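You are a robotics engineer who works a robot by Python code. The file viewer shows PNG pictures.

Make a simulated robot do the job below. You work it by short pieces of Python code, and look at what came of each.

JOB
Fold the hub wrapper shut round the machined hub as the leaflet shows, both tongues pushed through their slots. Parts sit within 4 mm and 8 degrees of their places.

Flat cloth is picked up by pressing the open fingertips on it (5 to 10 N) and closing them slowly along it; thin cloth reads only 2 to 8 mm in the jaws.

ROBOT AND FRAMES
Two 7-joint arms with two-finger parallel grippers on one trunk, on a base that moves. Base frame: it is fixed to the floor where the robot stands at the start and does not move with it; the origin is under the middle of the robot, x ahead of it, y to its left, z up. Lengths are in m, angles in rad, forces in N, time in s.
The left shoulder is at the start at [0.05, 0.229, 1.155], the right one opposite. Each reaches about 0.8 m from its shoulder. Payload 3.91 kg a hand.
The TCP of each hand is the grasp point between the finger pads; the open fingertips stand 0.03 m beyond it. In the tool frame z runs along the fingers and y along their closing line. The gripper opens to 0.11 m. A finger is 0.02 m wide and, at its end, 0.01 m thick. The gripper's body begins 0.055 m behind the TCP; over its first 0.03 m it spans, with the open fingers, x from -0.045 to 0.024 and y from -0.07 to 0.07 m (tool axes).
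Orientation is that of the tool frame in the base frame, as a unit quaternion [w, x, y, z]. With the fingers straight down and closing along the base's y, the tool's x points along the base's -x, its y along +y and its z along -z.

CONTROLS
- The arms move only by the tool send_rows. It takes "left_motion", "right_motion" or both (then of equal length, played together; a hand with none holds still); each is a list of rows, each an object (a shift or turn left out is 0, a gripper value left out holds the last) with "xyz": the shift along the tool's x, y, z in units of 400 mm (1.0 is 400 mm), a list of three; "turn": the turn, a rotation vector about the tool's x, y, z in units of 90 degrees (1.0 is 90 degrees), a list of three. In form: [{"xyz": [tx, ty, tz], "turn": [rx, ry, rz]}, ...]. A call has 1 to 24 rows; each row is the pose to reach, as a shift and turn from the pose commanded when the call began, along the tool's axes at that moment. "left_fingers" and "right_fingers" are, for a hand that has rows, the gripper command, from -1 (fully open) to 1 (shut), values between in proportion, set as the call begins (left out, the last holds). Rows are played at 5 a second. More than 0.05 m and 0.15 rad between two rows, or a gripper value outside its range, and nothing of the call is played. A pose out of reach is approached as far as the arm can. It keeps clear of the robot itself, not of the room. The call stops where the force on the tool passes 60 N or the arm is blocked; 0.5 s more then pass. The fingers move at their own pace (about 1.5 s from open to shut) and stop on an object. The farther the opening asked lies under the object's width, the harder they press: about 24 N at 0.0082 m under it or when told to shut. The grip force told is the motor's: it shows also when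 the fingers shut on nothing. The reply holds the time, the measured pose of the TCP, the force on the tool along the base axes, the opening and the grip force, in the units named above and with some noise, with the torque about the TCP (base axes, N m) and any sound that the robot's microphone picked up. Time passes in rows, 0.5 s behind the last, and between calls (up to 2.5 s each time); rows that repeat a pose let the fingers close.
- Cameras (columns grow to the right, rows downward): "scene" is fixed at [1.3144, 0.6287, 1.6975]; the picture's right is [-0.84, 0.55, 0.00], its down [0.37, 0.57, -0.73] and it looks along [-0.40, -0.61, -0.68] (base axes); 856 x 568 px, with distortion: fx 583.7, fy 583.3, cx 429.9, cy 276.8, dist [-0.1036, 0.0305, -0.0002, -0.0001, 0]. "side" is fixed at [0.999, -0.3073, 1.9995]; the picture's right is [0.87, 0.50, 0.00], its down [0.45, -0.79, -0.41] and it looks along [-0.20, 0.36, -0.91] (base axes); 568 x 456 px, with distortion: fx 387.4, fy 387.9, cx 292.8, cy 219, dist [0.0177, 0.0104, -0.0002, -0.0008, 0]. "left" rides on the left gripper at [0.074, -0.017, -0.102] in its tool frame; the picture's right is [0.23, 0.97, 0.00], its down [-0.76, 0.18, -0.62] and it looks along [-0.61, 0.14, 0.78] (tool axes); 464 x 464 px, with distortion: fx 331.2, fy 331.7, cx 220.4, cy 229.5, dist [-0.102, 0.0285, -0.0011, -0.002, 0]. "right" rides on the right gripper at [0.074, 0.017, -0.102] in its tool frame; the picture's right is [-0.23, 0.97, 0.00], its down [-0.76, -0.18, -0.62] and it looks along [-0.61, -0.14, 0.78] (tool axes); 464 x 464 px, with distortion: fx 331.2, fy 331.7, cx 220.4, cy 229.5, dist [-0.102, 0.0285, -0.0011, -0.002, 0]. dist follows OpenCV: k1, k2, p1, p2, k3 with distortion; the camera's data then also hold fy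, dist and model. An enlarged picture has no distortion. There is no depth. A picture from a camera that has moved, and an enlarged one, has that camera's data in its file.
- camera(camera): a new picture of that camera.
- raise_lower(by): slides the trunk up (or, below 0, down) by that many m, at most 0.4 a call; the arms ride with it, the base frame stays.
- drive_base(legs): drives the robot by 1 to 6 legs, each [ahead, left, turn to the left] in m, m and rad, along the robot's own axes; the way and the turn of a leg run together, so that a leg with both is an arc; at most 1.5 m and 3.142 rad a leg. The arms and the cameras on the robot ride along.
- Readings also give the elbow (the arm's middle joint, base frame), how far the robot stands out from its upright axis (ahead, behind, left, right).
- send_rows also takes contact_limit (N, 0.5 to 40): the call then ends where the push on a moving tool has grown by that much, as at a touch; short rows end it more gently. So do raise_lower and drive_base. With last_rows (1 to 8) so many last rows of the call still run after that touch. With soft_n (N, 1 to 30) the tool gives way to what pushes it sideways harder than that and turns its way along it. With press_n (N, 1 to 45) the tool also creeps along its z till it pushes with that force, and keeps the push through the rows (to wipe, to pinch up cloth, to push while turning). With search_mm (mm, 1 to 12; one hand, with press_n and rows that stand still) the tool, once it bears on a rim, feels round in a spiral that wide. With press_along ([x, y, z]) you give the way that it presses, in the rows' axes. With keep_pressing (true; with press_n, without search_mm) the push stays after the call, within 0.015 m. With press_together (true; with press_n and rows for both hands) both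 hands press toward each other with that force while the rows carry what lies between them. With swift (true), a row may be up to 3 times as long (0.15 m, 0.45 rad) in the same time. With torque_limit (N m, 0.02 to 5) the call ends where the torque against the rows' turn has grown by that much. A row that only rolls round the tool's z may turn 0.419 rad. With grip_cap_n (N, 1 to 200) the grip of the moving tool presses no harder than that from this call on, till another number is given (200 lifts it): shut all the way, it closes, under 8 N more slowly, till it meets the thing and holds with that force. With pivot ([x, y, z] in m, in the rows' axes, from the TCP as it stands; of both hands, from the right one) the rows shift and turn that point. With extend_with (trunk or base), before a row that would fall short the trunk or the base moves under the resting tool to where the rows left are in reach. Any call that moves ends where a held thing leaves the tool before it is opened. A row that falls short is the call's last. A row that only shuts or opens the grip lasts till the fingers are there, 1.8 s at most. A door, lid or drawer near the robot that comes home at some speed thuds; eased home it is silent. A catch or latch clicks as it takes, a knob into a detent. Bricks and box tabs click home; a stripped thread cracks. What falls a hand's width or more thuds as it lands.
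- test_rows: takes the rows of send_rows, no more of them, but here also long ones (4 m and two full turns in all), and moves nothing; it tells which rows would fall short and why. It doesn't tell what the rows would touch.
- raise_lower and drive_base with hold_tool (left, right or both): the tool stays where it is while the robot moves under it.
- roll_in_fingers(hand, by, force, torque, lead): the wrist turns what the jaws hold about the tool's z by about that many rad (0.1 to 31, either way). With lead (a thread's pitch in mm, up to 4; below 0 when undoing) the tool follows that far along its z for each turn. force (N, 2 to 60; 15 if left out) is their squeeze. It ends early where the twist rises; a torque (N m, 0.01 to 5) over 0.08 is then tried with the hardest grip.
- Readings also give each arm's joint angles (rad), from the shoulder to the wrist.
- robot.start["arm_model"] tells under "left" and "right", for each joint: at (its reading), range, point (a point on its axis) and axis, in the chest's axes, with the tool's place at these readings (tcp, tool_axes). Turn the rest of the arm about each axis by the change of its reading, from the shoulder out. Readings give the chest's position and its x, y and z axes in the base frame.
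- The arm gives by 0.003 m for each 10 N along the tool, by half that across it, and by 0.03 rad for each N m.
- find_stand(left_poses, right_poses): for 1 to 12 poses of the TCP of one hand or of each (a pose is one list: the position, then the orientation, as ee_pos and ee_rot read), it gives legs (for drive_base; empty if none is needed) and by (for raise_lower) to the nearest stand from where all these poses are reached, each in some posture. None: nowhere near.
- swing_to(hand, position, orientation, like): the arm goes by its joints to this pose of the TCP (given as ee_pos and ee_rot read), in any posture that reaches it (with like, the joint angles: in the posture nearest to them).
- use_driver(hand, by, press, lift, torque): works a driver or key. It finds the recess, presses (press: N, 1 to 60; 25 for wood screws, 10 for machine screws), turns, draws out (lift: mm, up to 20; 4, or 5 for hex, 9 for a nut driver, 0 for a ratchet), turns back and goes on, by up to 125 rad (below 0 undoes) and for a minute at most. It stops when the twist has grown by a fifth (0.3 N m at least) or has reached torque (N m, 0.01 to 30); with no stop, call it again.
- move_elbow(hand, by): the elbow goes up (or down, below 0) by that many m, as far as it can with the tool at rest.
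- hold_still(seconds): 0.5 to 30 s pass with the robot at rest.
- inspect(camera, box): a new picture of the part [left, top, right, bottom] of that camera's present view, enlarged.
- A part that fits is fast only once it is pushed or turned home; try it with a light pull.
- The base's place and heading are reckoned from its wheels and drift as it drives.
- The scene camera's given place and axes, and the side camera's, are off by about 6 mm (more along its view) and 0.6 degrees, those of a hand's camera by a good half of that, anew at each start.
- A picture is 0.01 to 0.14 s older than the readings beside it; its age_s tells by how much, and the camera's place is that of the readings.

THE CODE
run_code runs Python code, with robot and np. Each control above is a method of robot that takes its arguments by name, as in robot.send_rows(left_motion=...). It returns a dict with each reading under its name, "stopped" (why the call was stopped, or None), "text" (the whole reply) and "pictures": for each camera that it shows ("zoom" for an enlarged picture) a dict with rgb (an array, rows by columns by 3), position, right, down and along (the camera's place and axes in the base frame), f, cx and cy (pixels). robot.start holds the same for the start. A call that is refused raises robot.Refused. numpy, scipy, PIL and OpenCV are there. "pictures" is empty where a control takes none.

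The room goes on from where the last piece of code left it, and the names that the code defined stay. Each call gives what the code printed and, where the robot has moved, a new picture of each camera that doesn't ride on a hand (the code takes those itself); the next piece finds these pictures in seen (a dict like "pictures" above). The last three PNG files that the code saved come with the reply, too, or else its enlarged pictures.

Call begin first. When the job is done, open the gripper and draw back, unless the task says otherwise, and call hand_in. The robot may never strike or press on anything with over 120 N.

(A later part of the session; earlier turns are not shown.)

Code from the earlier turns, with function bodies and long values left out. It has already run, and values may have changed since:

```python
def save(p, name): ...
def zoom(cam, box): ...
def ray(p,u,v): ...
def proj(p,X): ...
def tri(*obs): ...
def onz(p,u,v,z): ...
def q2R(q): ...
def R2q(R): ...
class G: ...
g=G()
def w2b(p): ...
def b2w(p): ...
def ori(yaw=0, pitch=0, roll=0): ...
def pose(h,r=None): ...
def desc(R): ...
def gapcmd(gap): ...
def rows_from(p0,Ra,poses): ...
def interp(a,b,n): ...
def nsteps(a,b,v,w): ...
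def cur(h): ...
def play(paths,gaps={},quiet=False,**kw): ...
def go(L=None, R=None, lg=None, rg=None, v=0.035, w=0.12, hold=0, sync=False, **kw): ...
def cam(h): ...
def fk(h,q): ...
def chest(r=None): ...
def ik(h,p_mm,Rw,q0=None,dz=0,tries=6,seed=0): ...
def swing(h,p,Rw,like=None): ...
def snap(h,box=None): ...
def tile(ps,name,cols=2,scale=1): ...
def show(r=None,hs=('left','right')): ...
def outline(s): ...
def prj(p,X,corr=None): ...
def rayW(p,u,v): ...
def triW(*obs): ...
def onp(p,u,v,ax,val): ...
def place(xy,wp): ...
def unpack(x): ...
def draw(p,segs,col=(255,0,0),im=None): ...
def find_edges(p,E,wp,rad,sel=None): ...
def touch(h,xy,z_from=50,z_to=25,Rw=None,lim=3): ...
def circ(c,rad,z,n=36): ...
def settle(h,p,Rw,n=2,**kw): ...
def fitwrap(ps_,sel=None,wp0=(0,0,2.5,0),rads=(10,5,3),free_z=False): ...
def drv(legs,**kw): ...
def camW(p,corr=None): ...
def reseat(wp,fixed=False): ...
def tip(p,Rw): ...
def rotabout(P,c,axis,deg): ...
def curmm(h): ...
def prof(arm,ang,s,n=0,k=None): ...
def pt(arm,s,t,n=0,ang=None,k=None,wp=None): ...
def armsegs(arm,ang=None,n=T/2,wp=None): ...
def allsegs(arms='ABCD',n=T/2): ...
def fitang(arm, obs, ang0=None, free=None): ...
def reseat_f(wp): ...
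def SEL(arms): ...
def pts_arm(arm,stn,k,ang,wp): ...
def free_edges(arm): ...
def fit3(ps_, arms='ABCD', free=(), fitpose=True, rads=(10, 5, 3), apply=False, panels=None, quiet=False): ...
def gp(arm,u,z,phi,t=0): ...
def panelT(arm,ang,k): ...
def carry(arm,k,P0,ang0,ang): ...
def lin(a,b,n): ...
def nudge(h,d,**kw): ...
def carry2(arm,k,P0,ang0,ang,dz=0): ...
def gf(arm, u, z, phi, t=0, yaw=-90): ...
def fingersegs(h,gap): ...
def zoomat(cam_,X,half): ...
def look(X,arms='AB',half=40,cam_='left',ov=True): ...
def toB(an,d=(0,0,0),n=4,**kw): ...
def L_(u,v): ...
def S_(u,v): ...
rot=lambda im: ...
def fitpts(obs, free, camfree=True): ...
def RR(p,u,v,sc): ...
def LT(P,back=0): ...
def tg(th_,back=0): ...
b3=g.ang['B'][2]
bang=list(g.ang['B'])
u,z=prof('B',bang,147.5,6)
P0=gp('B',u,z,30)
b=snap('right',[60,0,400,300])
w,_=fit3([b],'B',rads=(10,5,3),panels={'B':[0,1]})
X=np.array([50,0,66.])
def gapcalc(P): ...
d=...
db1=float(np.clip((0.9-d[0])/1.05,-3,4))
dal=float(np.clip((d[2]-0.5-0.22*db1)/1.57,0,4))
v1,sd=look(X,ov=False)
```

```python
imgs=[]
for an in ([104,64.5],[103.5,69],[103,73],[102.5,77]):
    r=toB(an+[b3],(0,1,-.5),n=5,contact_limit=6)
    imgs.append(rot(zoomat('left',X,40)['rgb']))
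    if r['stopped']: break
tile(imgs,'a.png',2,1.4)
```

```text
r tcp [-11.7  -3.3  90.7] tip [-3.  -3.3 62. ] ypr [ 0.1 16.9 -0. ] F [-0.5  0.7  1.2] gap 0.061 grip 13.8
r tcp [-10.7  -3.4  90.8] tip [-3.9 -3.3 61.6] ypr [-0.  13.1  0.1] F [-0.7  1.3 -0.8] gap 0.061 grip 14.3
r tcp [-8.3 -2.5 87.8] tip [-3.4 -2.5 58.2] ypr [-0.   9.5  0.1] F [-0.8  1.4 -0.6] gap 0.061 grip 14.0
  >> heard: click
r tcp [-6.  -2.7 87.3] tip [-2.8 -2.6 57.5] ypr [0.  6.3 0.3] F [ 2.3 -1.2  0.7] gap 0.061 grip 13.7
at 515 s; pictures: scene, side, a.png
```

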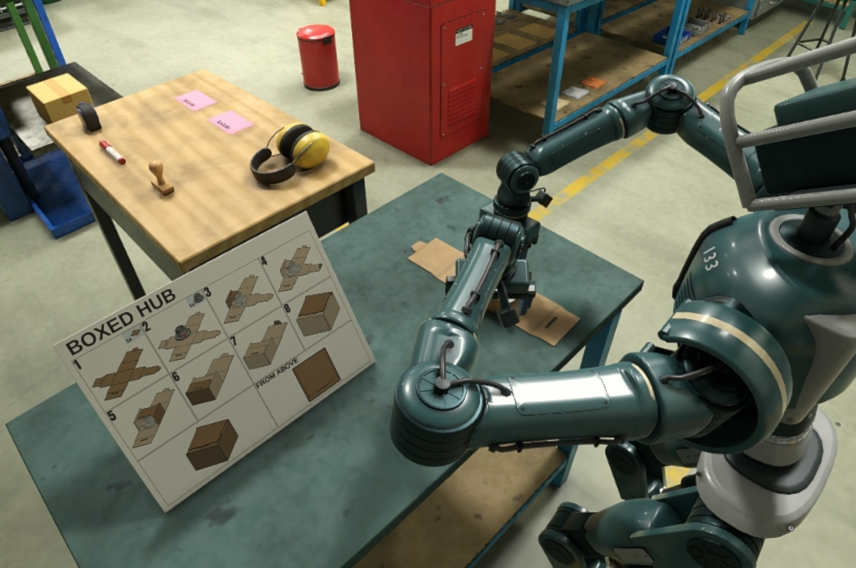

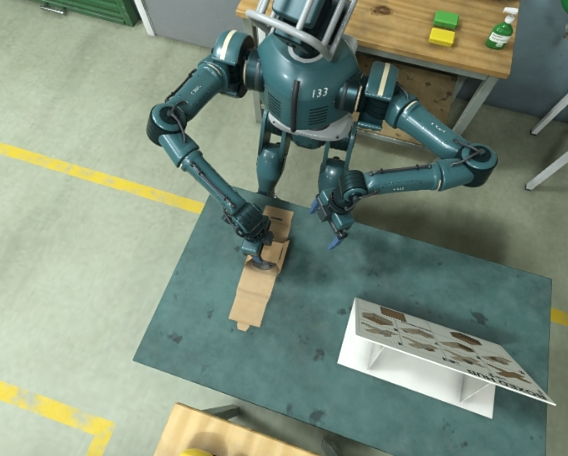

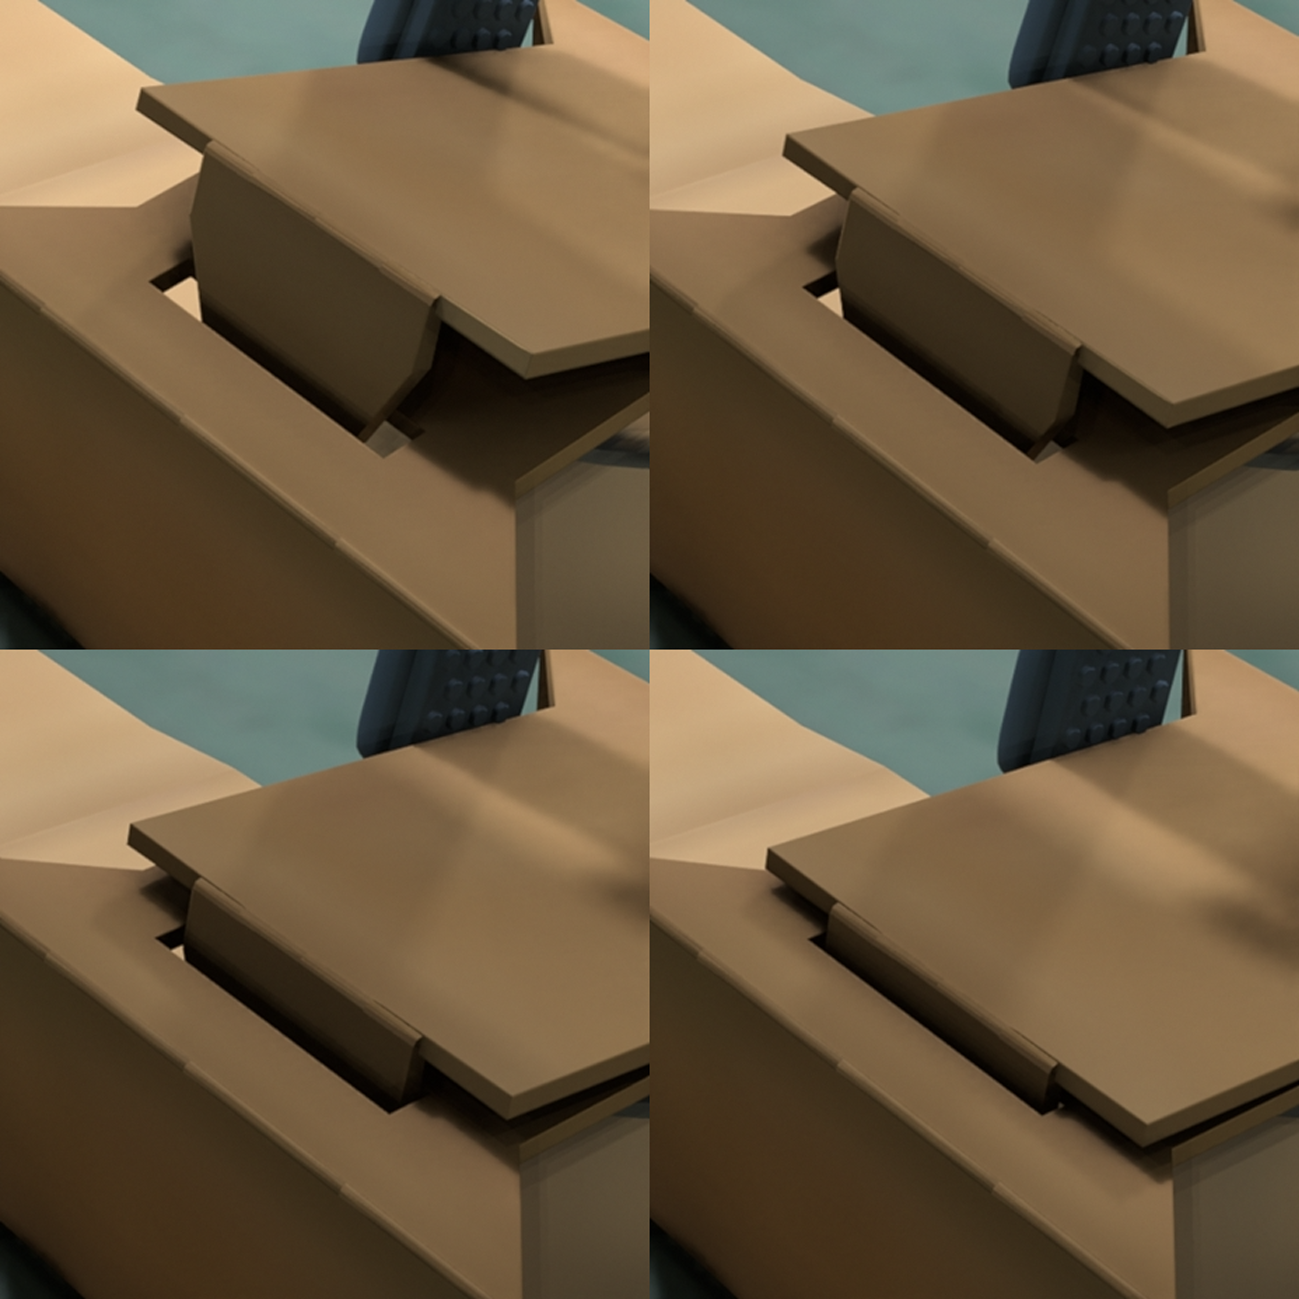

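```python
r=go(R=(None,None),hold=3,rg=0.066)
r=go(R=(None,None),rg=0.085,hold=4)
i0=zoomat('left',X-[5,0,3],45)
p,Rw=curmm('right')
r=go(R=[(p+[0,0,40],Rw),tip([-150,40,140],ori(-40,15))],rg=0.11,hold=3)
g.ang['A']=[85,93]; g.ang['B']=[94,85,95]
sd=snap('side',[225,220,305,295]); w,_=fit3([sd],free=[('A',0),('B',0)],panels={'B':[0,1]},rads=(25,12,6,3),apply=True)
tile([rot(i0['rgb']),draw(sd,allsegs(n=-1.25))],'a.png',2,1.7)
```

```text
r tcp [-6.2 -2.9 86. ] tip [-3.1 -3.  56.2] ypr [ 0.1  5.9 -0.1] F [ 0.2 -0.2  0.2] gap 0.0658 grip 0.1
r tcp [-6.2 -2.9 86. ] tip [-3.1 -3.  56.2] ypr [ 0.1  5.9 -0.1] F [ 0.  -0.2  0. ] gap 0.0849 grip 0.1
r tcp [-156.9   45.8  169.8] tip [-150.8   40.8  140.9] ypr [-40.   15.3   0.1] F [-0.3  0.4 -0.1] gap 0.1099 grip 0.0
fit wp [ 0.5 -1.5  2.4] {'B': [93.4, 85.0, 95.0], 'A': [83.6, 93.0]} n 101 res 0.53
at 520 s; pictures: scene, side, a.png
```

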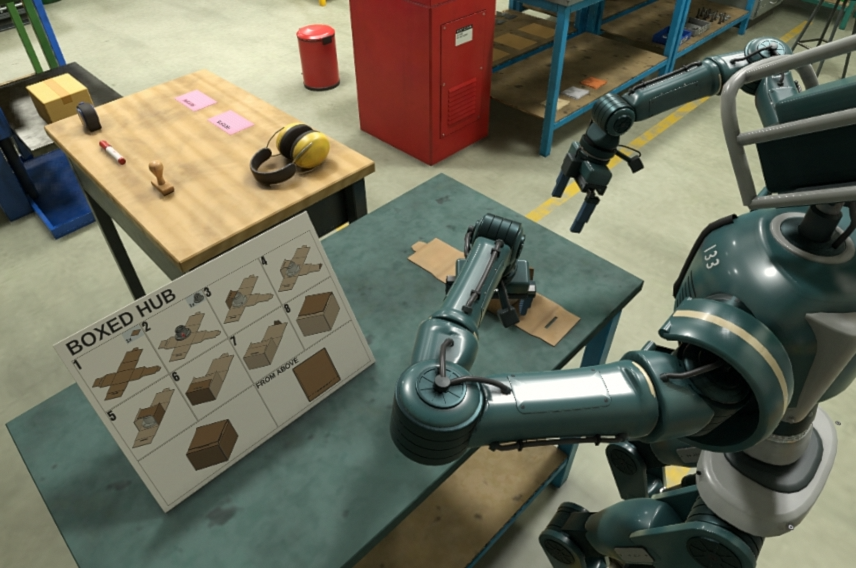

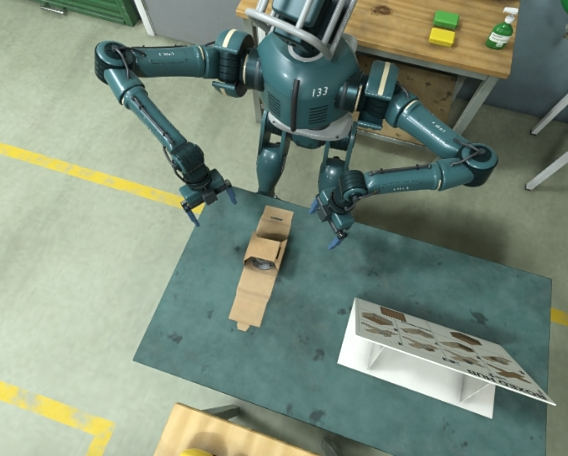

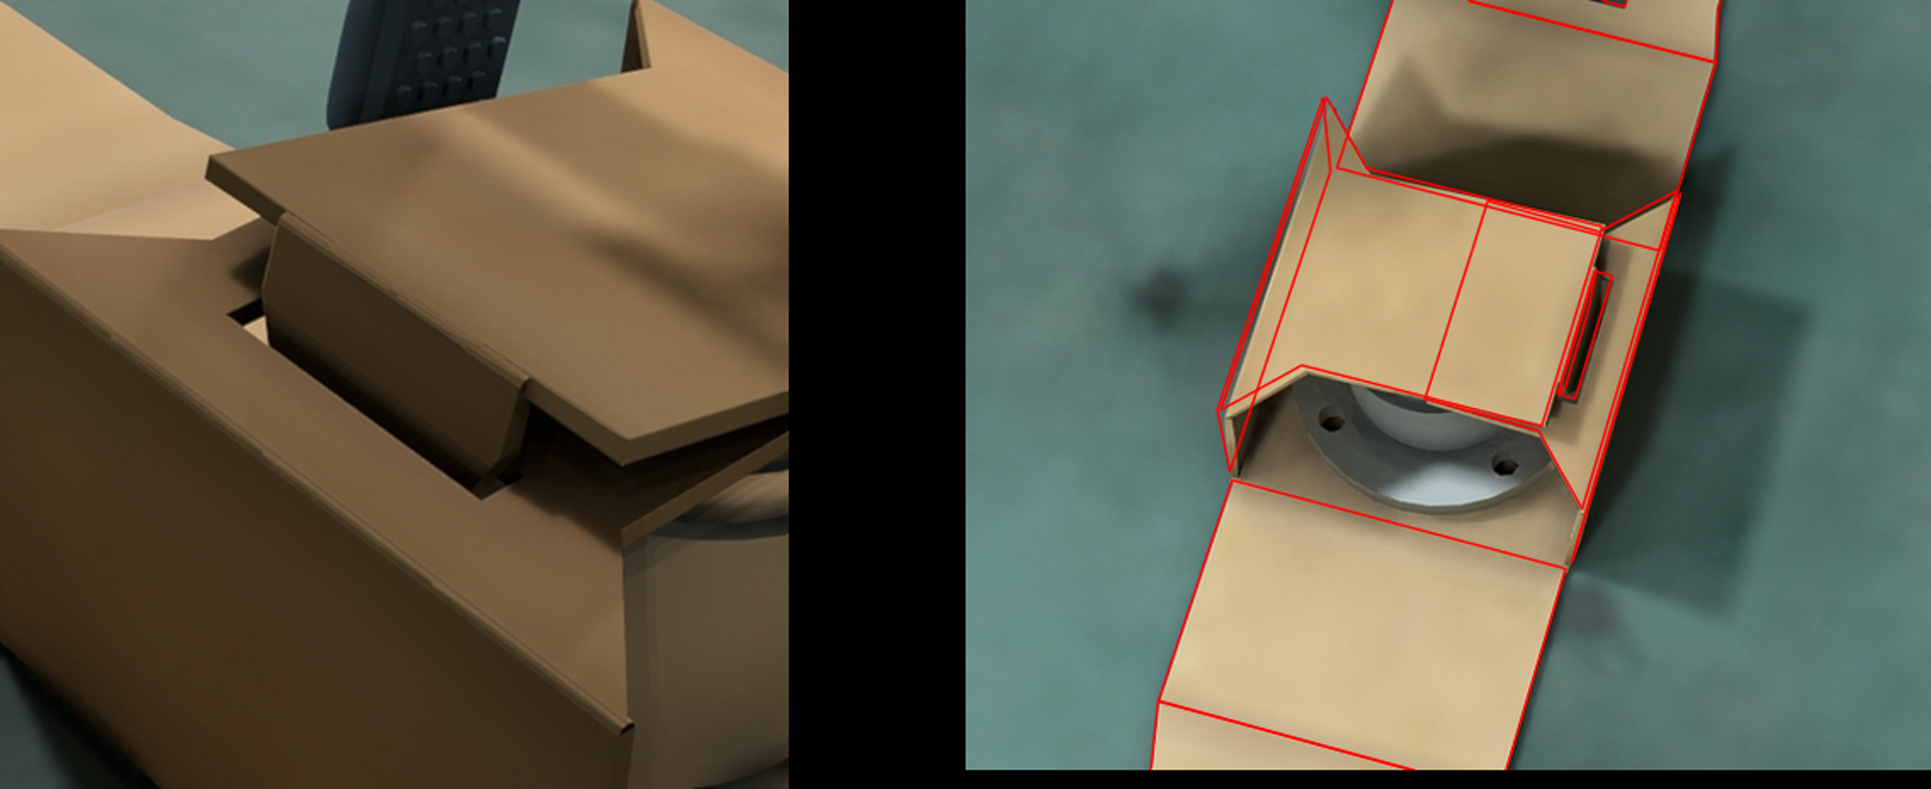

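```python
def state(freeb=True,ap=False):
    sd=snap('side',[225,220,305,295]); w,_=fit3([sd],'CD',quiet=True); g.wp=np.array(w)
    w2,an=fit3([sd],'AB',free=[('A',0),('B',0)],panels={'B':[0,1]},fitpose=False,quiet=True,apply=True,rads=(12,6,3))
    print('   wp',np.round(w,1),'a1',round(an['A'][0],1),'b1',round(an['B'][0],1)); return sd
sd=state(); w=g.wp; g.wp=np.zeros(3); reseat_f([w[0],w[1],0,w[2]]); reseat([w[0],w[1],0,w[2]])
go(L=gp('A',120,110,70),quiet=True,lg=0.0,hold=4)
r=go(L=gp('A',78,50,65),hold=4)
imgs=[]
for dA in (68,66,64,62,60,58):
    r=go(L=gp('A',dA,50,65),v=0.0007,hold=5); sd=state()
    if g.ang['A'][0]>92 or abs(g.wp[0])>1.5: break
imgs.append(sd)
r=go(L=gp('A',76,50,65),v=0.001,hold=2); imgs.append(state())
tile(imgs,'a.png',2,1.5)
```

```text
wp [ 0.5 -2.   2.4] a1 83.6 b1 93.4
l tcp [90.2  1.  77.5] tip [77.5  1.  50.3] ypr [-179.7   25.    -0.2] F [-0.   0.  -0.1] gap 0.0259 grip 0.0
l tcp [82.4 -0.2 78.3] tip [69.6 -0.2 51.2] ypr [-179.9   25.2   -0.1] F [-0.2  0.1 -0.1] gap 0.0 grip 16.5
   wp [-0.1  0.4  0.7] a1 86.4 b1 93.5
l tcp [79.8  0.  78.1] tip [67.   0.1 51. ] ypr [-179.9   25.2   -0.1] F [-0.  -0.1 -0.2] gap 0.0 grip 16.8
   wp [-0.1  0.3  0.4] a1 84.3 b1 92.7
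l tcp [76.2 -0.2 78.4] tip [63.4 -0.2 51.3] ypr [-179.9   25.2   -0.1] F [ 0.  -0.  -0.1] gap 0.0 grip 16.5
   wp [-0.1  0.3  0.5] a1 87.8 b1 88.9
l tcp [75.7 -0.5 78.5] tip [62.9 -0.5 51.4] ypr [-179.9   25.2   -0.1] F [ 0.2 -0.1 -0. ] gap 0.0 grip 16.0
   wp [-0.1  0.4  0.3] a1 89.0 b1 87.1
l tcp [73.5 -0.4 78.2] tip [60.7 -0.4 51.1] ypr [-179.9   25.2   -0.1] F [0.2 0.2 0.2] gap 0.0 grip 16.2
   wp [-0. -0.  0.] a1 90.5 b1 84.7
l tcp [71.1 -1.2 77. ] tip [58.4 -1.2 49.9] ypr [-179.9   25.2   -0.1] F [0.5 0.  0.1] gap 0.0 grip 16.6
   wp [-0.1  0.3  0.3] a1 92.5 b1 77.2
l tcp [88.4 -1.4 78.6] tip [75.6 -1.4 51.5] ypr [-179.9   25.2   -0.1] F [ 0.2 -0.  -0.3] gap 0.0 grip 17.0
   wp [-0.1  0.3  0.3] a1 84.9 b1 77.2
at 541 s; pictures: scene, side, a.png
```

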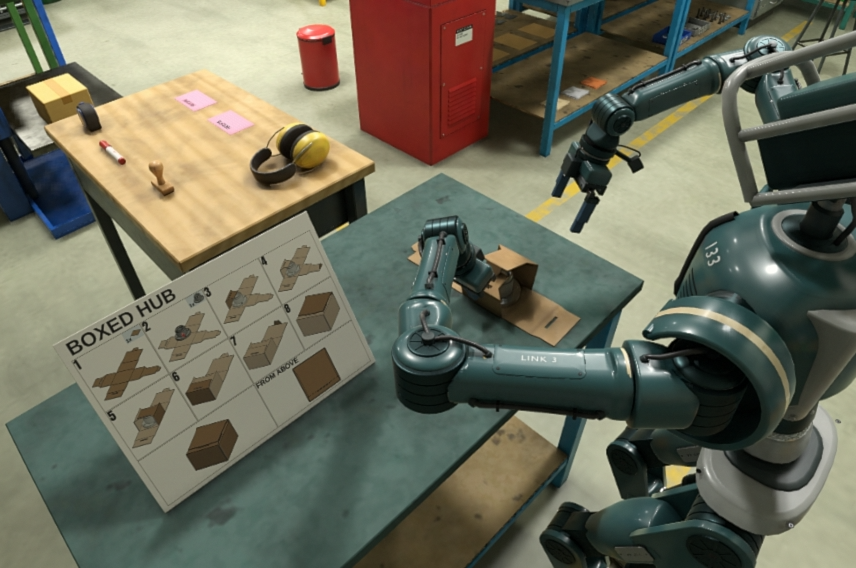

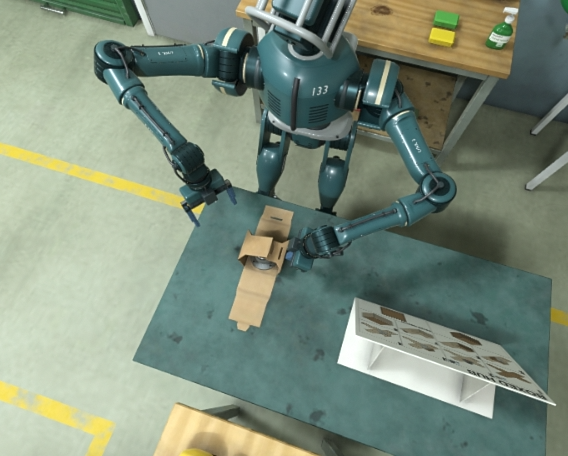

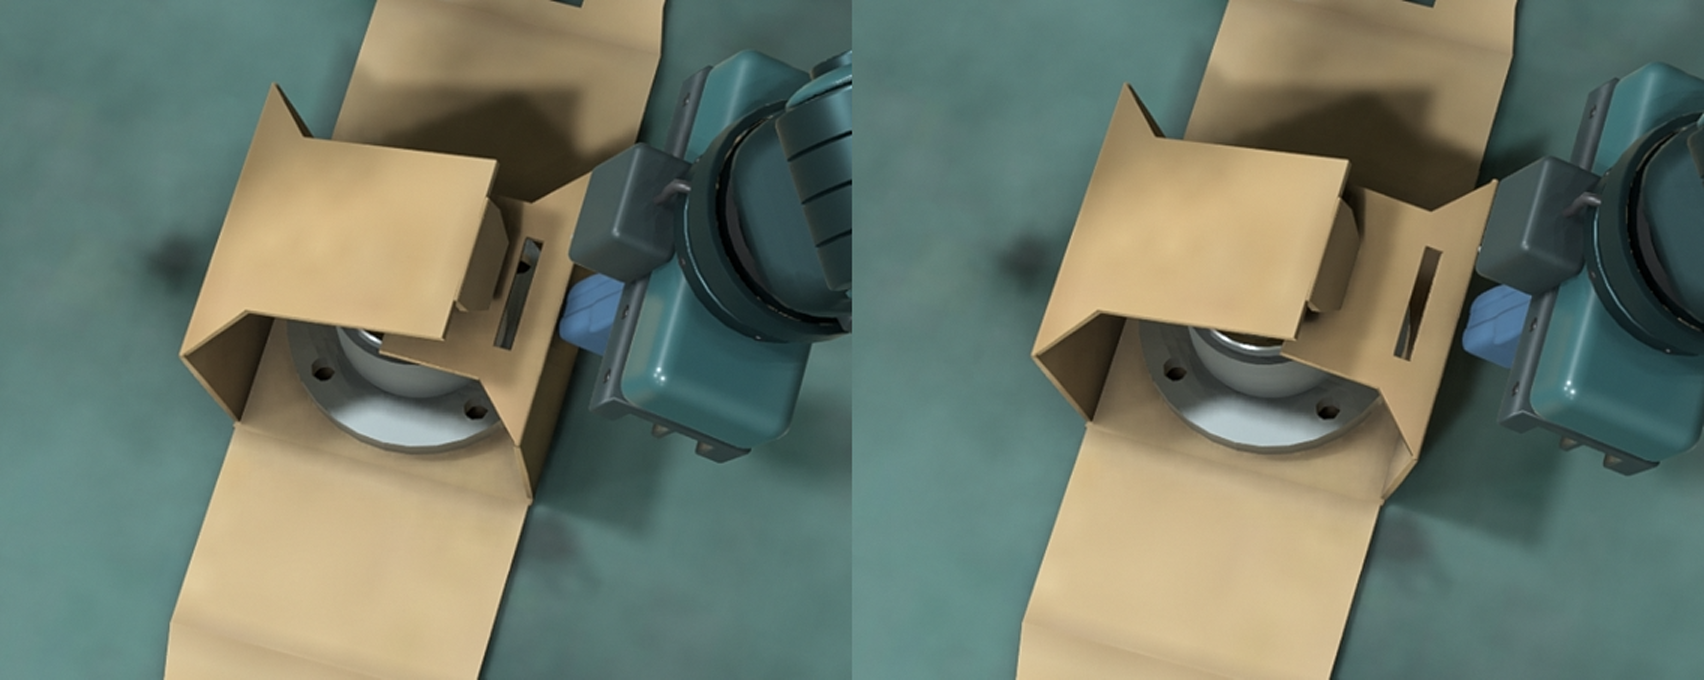

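```python
r=go(L=[gp('A',110,70,60),gp('A',90,50,50)],lg=0.066,hold=6)
g.ang['A']=[78,86]; g.ang['B']=[77,85,96]
sd=snap('side',[215,215,305,300]); vr=snap('right',[60,0,380,280]); vl=snap('left',[90,40,350,300])
w,_=fit3([sd],'CD'); g.wp=np.array(w)
fit3([sd,vr],'B',free=[('B',0),('B',1)],panels={'B':[0,1]},rads=(14,8,4),apply=True)
tile([rot(draw(vl,allsegs('AB',n=-1.25))),draw(sd,allsegs(n=-1.25)),rot(draw(vr,allsegs('B',n=-1.25)))],'a.png',3,1.1)
```

```text
l tcp [111.1  -1.1  74.1] tip [91.7 -1.1 51.2] ypr [-179.8   40.1   -0.1] F [ 0.1 -0.3  0.1] gap 0.0657 grip 0.1
fit wp [-0.1  0.6 -0. ] {} n 59 res 0.27
fit wp [-2.7 -0.4  6.1] {'B': [82.1, 77.6, 96.0]} n 98 res 0.47
at 543 s; pictures: scene, side, a.png
```

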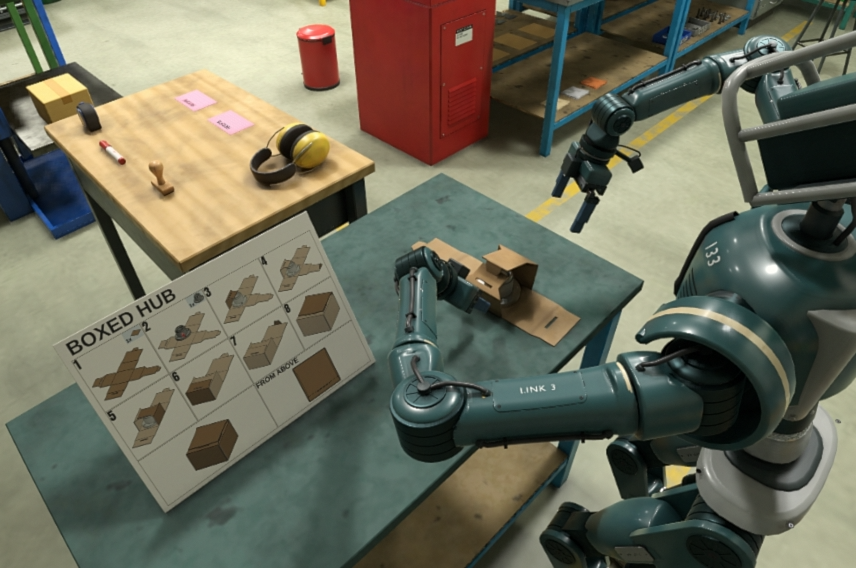

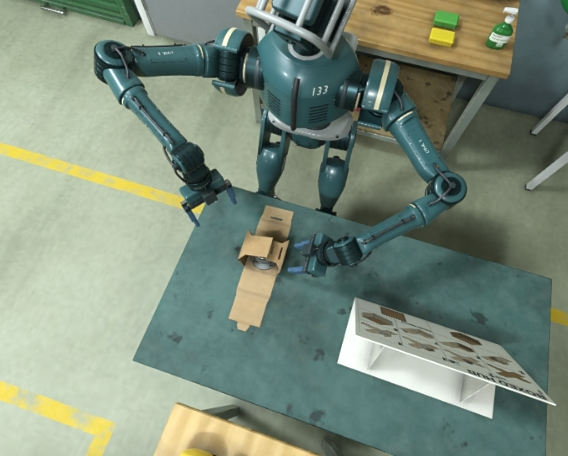

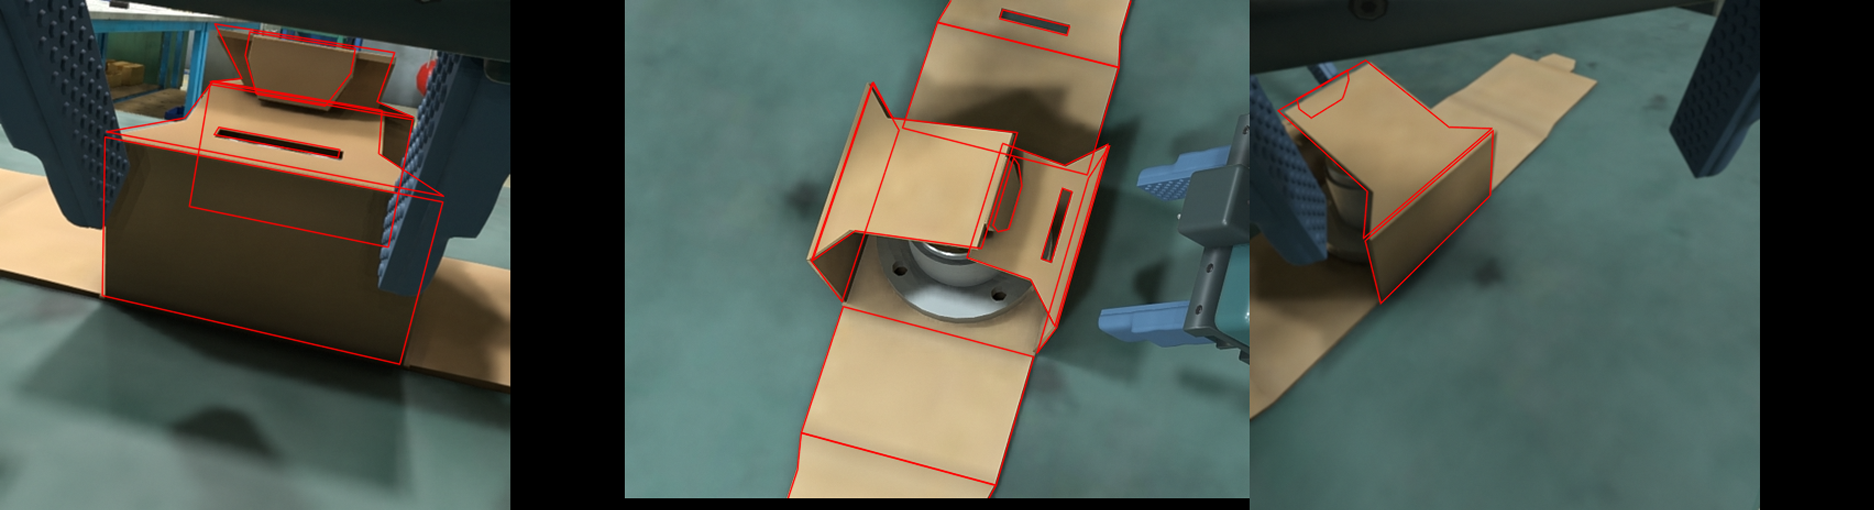

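```python
sc=snap('scene',[455,225,555,325]); g.ang['B']=[77.5,83,96]
fit3([sd,sc],'AB',free=[('B',0),('B',1),('A',0)],panels={'B':[0,1]},rads=(10,6,3),apply=True,fitpose=False)
o1=draw(sc,allsegs('AB',n=-1.25)); o2=draw(sd,allsegs('AB',n=-1.25))
bang=list(g.ang['B']); b3=96
u,z=prof('B',bang,147,6); P0=gp('B',u,z,68,1.5)
r=go(R=[gp('B',u+30,z+60,68,1.5),gp('B',u+8,z+20,68,1.5)],rg=0.082,hold=3)
r=go(R=P0,v=0.006,hold=4)
b=snap('right',[60,0,400,300]); w,_=fit3([b],'B',rads=(10,5,3),panels={'B':[0,1]})
tile([o1,o2,draw(b,allsegs('B',n=-1.25))],'a.png',2,1.1)
```

```text
fit wp [-0.1  0.3 -0. ] {'B': [79.3, 80.2, 96.0], 'A': [77.5, 86.0]} n 140 res 0.78
r tcp [-49.9  -0.3 116.7] tip [-38.5  -0.4  89. ] ypr [ 0.2 22.4 -0.4] F [ 0.   0.1 -0.3] gap 0.0817 grip 0.1
r tcp [-41.8  -1.7  95.9] tip [-30.3  -1.8  68.2] ypr [ 0.2 22.4 -0.4] F [-0.3  0.2  0.2] gap 0.0817 grip 0.1
fit wp [ 1.6 -2.2 -9.6] {} n 37 res 0.43
at 547 s; pictures: scene, side, a.png
```

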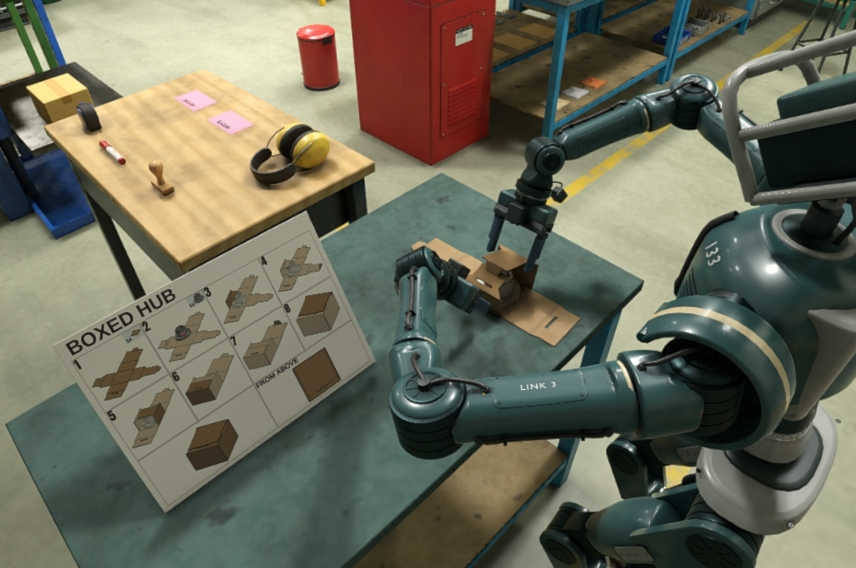

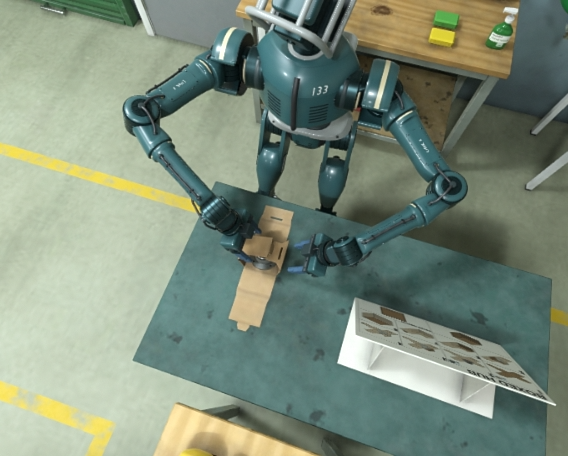

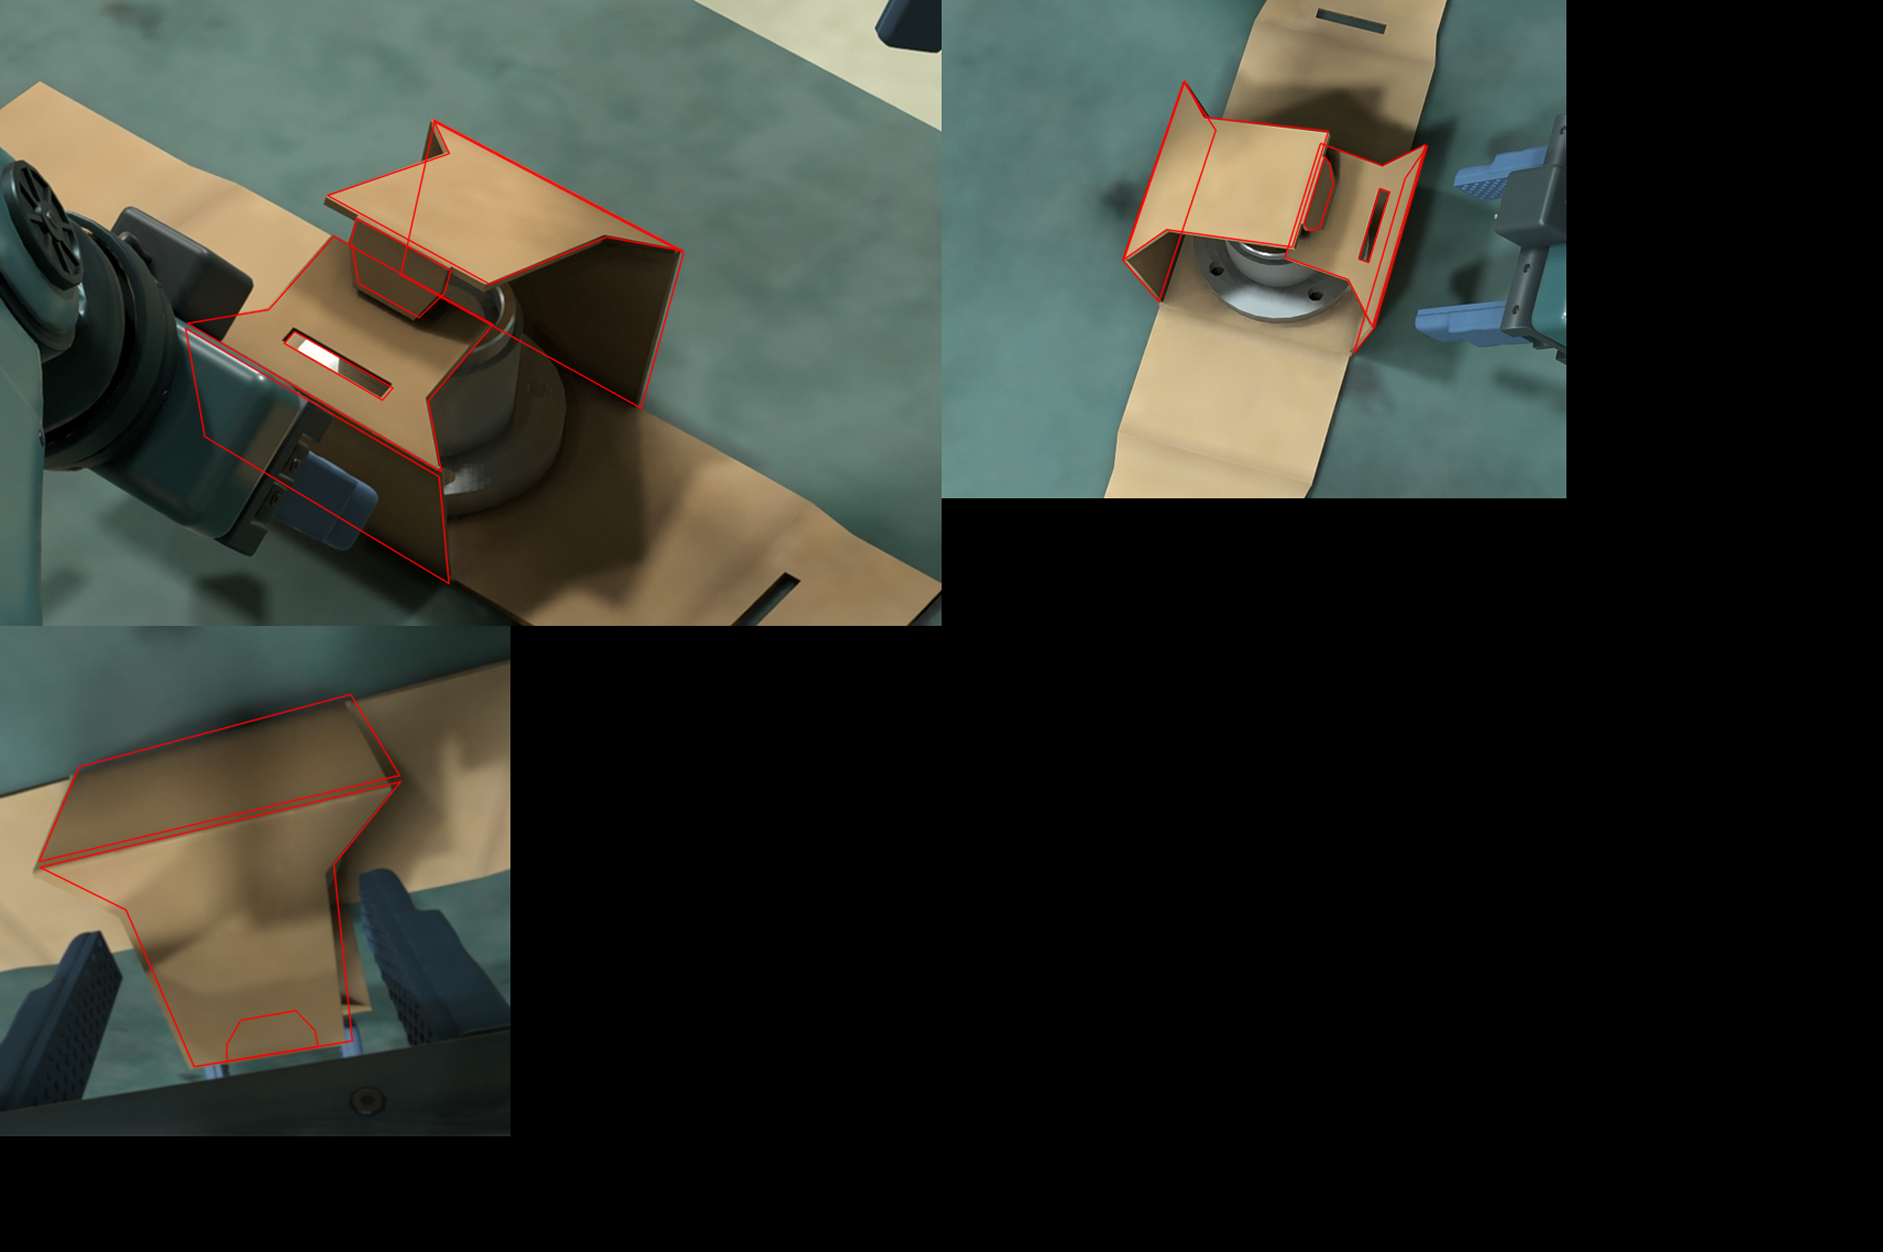

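```python
r=go(R=(None,None),rg=0.0,grip_cap_n=14,hold=8)
PB=curmm('right'); g.cb=list(bang); g.db=[0,0,0]
r=toB([81,77,b3],n=3)
r=go(L=gp('A',72,46,50),v=0.005,hold=2)
r=go(L=gp('A',59.5,46,50),v=0.0012,hold=4)
r=toB([91,73,b3],n=8)
g.ang['A']=[90,86]
X=np.array([39,0,64.])
def look2(X,half=45):
    global v1,sd,sc
    v1=zoomat('left',X,half); sd=zoomat('side',X,20); sc=zoomat('scene',X,22)
    tile([rot(v1['rgb']),sd],'a.png',2,1.7); save(sc,'b.png')
look2(X); print(np.round(pt('B',223.9,0),1),np.round(pt('A',123.55,0,-1.25),1))
```

```text
r tcp [-41.8  -1.6  96. ] tip [-30.4  -1.7  68.3] ypr [ 0.2 22.4 -0.4] F [-0.1  0.   0. ] gap 0.0611 grip 13.6
r tcp [-39.8  -0.6  97.6] tip [-27.7  -0.7  70.1] ypr [ 0.1 23.7 -0.3] F [-0.3  2.2 -0.9] gap 0.0611 grip 12.3
l tcp [92.9 -0.6 68.2] tip [73.6 -0.6 45.2] ypr [-179.8   39.9   -0. ] F [-0.3 -0.1  0. ] gap 0.0657 grip 0.2
l tcp [79.3 -0.6 71.6] tip [60.1 -0.5 48.6] ypr [-179.8   39.9   -0.2] F [-0.1  0.2 -0.1] gap 0.0657 grip 0.1
r tcp [-26.4  -0.4  95.2] tip [-17.3  -0.5  66.6] ypr [ 0.3 17.8 -0.3] F [-0.  -0.8  0.2] gap 0.0611 grip 13.4
[39.1  0.6 67.6] [38.3  0.6 61.8]
at 558 s; pictures: scene, side, a.png, b.png
```

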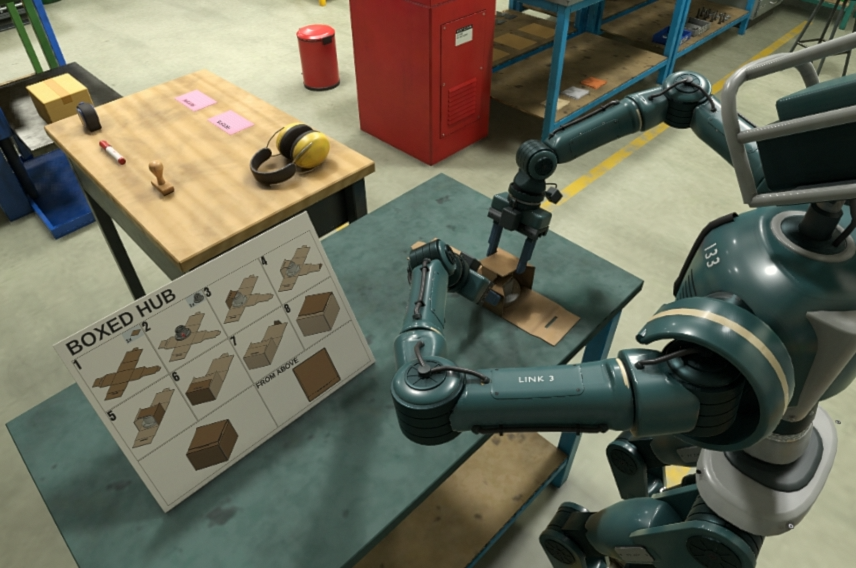

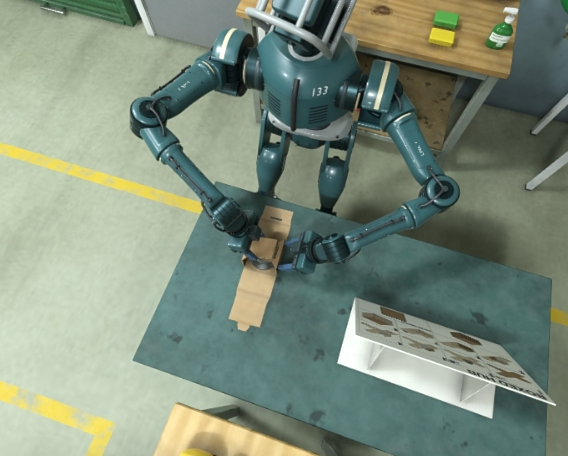

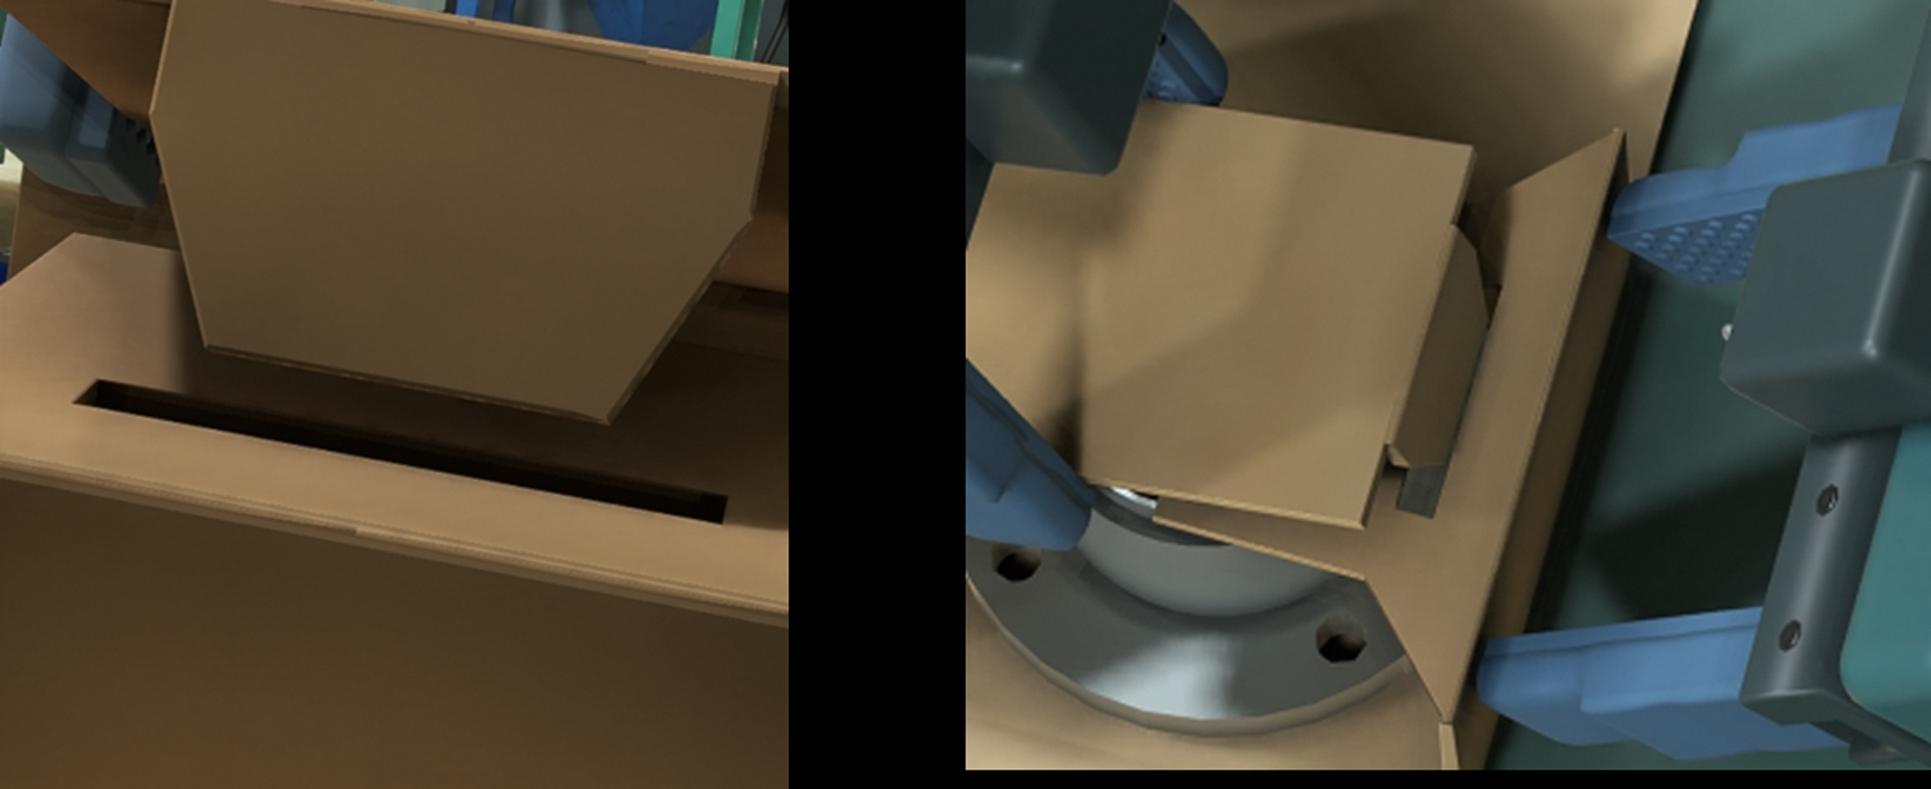

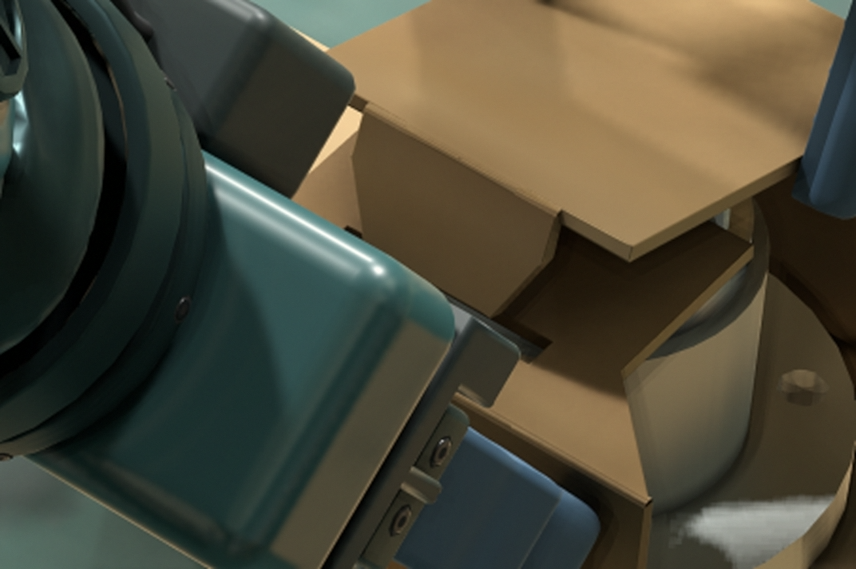

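```python
d=gapcalc({'tip-':((206,346),(1445,464)),'tip+':((606,418),(1487,323)),'so-':((74,403),(1433,517)),'so+':((722,523),(1503,286)),'si-':((98,379),(1397,508)),'si+':((727,495),(1468,275))})
sdd=state()
obs=[(*S_(1445,464),'B',2,223.9,11.8,-1.25),(*S_(1487,323),'B',2,223.9,-11.8,-1.25),(*S_(1363,523),'B',1,203,31.1,-1.25),(*S_(1470,146),'B',1,203,-31.1,-1.25),(*S_(1433,517),'A',1,120.9,-19.2,-1.25),(*S_(1445,720),'A',1,110.1,-49.6,-1.25),(*S_(1153,518),'A',1,161.8,-31.1,-1.25),(*S_(1617,129),'A',1,110.1,49.6,-1.25),
(sc,497,314,'B',2,223.9,-11.8,-1.25),(sc,632,247,'B',1,203,-31.1,-1.25),(sc,648,500,'A',1,110.1,49.6,-1.25),(sc,752,243,'A',1,161.8,31.1,-1.25),(sc,551,342,'A',1,126.2,19.2,-1.25),(sc,559,211,'B',2,203.3,-18.1,-1.25)]
fitpts(obs,[('A',0),('A',1),('B',0),('B',1),('B',2)],camfree=False)
```

```text
{'tip-': 0.3, 'tip+': 0.6, 'so-': 0.1, 'so+': 0.5, 'si-': 0.1, 'si+': 0.4} outer tip edge - slot centre [ 2.725 -0.3    4.55 ]
   wp [-0.3  0.3  4.9] a1 90.6 b1 92.5
{'A': [89.5, 84.0], 'B': [91.1, 72.5, 93.2]} shift [ 0. -0. -0. -0. -0.  0.] res [-0.1 -5.7 -0.1 -6.6 -1.3 -2.5  2.8 -4.8  0.5 -2.2  1.6  0.3 -0.6 -4.2  2.7 -3.6 -2.6 -0.2  5.2 -0.8  5.   7.3  6.5 -0.3  1.2  5.5 -1.4  6.2]
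at 558 s; pictures: 567_zoom.png
```

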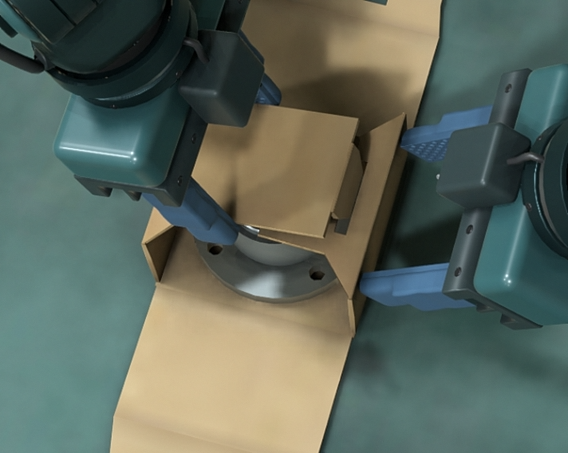

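```python
r=toB([89,75,b3],n=3)
r=toB([89,77.3,b3],n=3)
look2(X)
```

```text
r tcp [-28.7  -2.   95.5] tip [-19.4  -2.1  67. ] ypr [ 0.3 17.9 -0.2] F [-0.1 -0.   0. ] gap 0.0611 grip 13.1
r tcp [-26.9  -3.   94.5] tip [-18.8  -3.   65.6] ypr [ 0.4 15.8 -0.2] F [-0.4  0.4 -0. ] gap 0.0611 grip 13.3
at 561 s; pictures: scene, side, a.png, b.png
```

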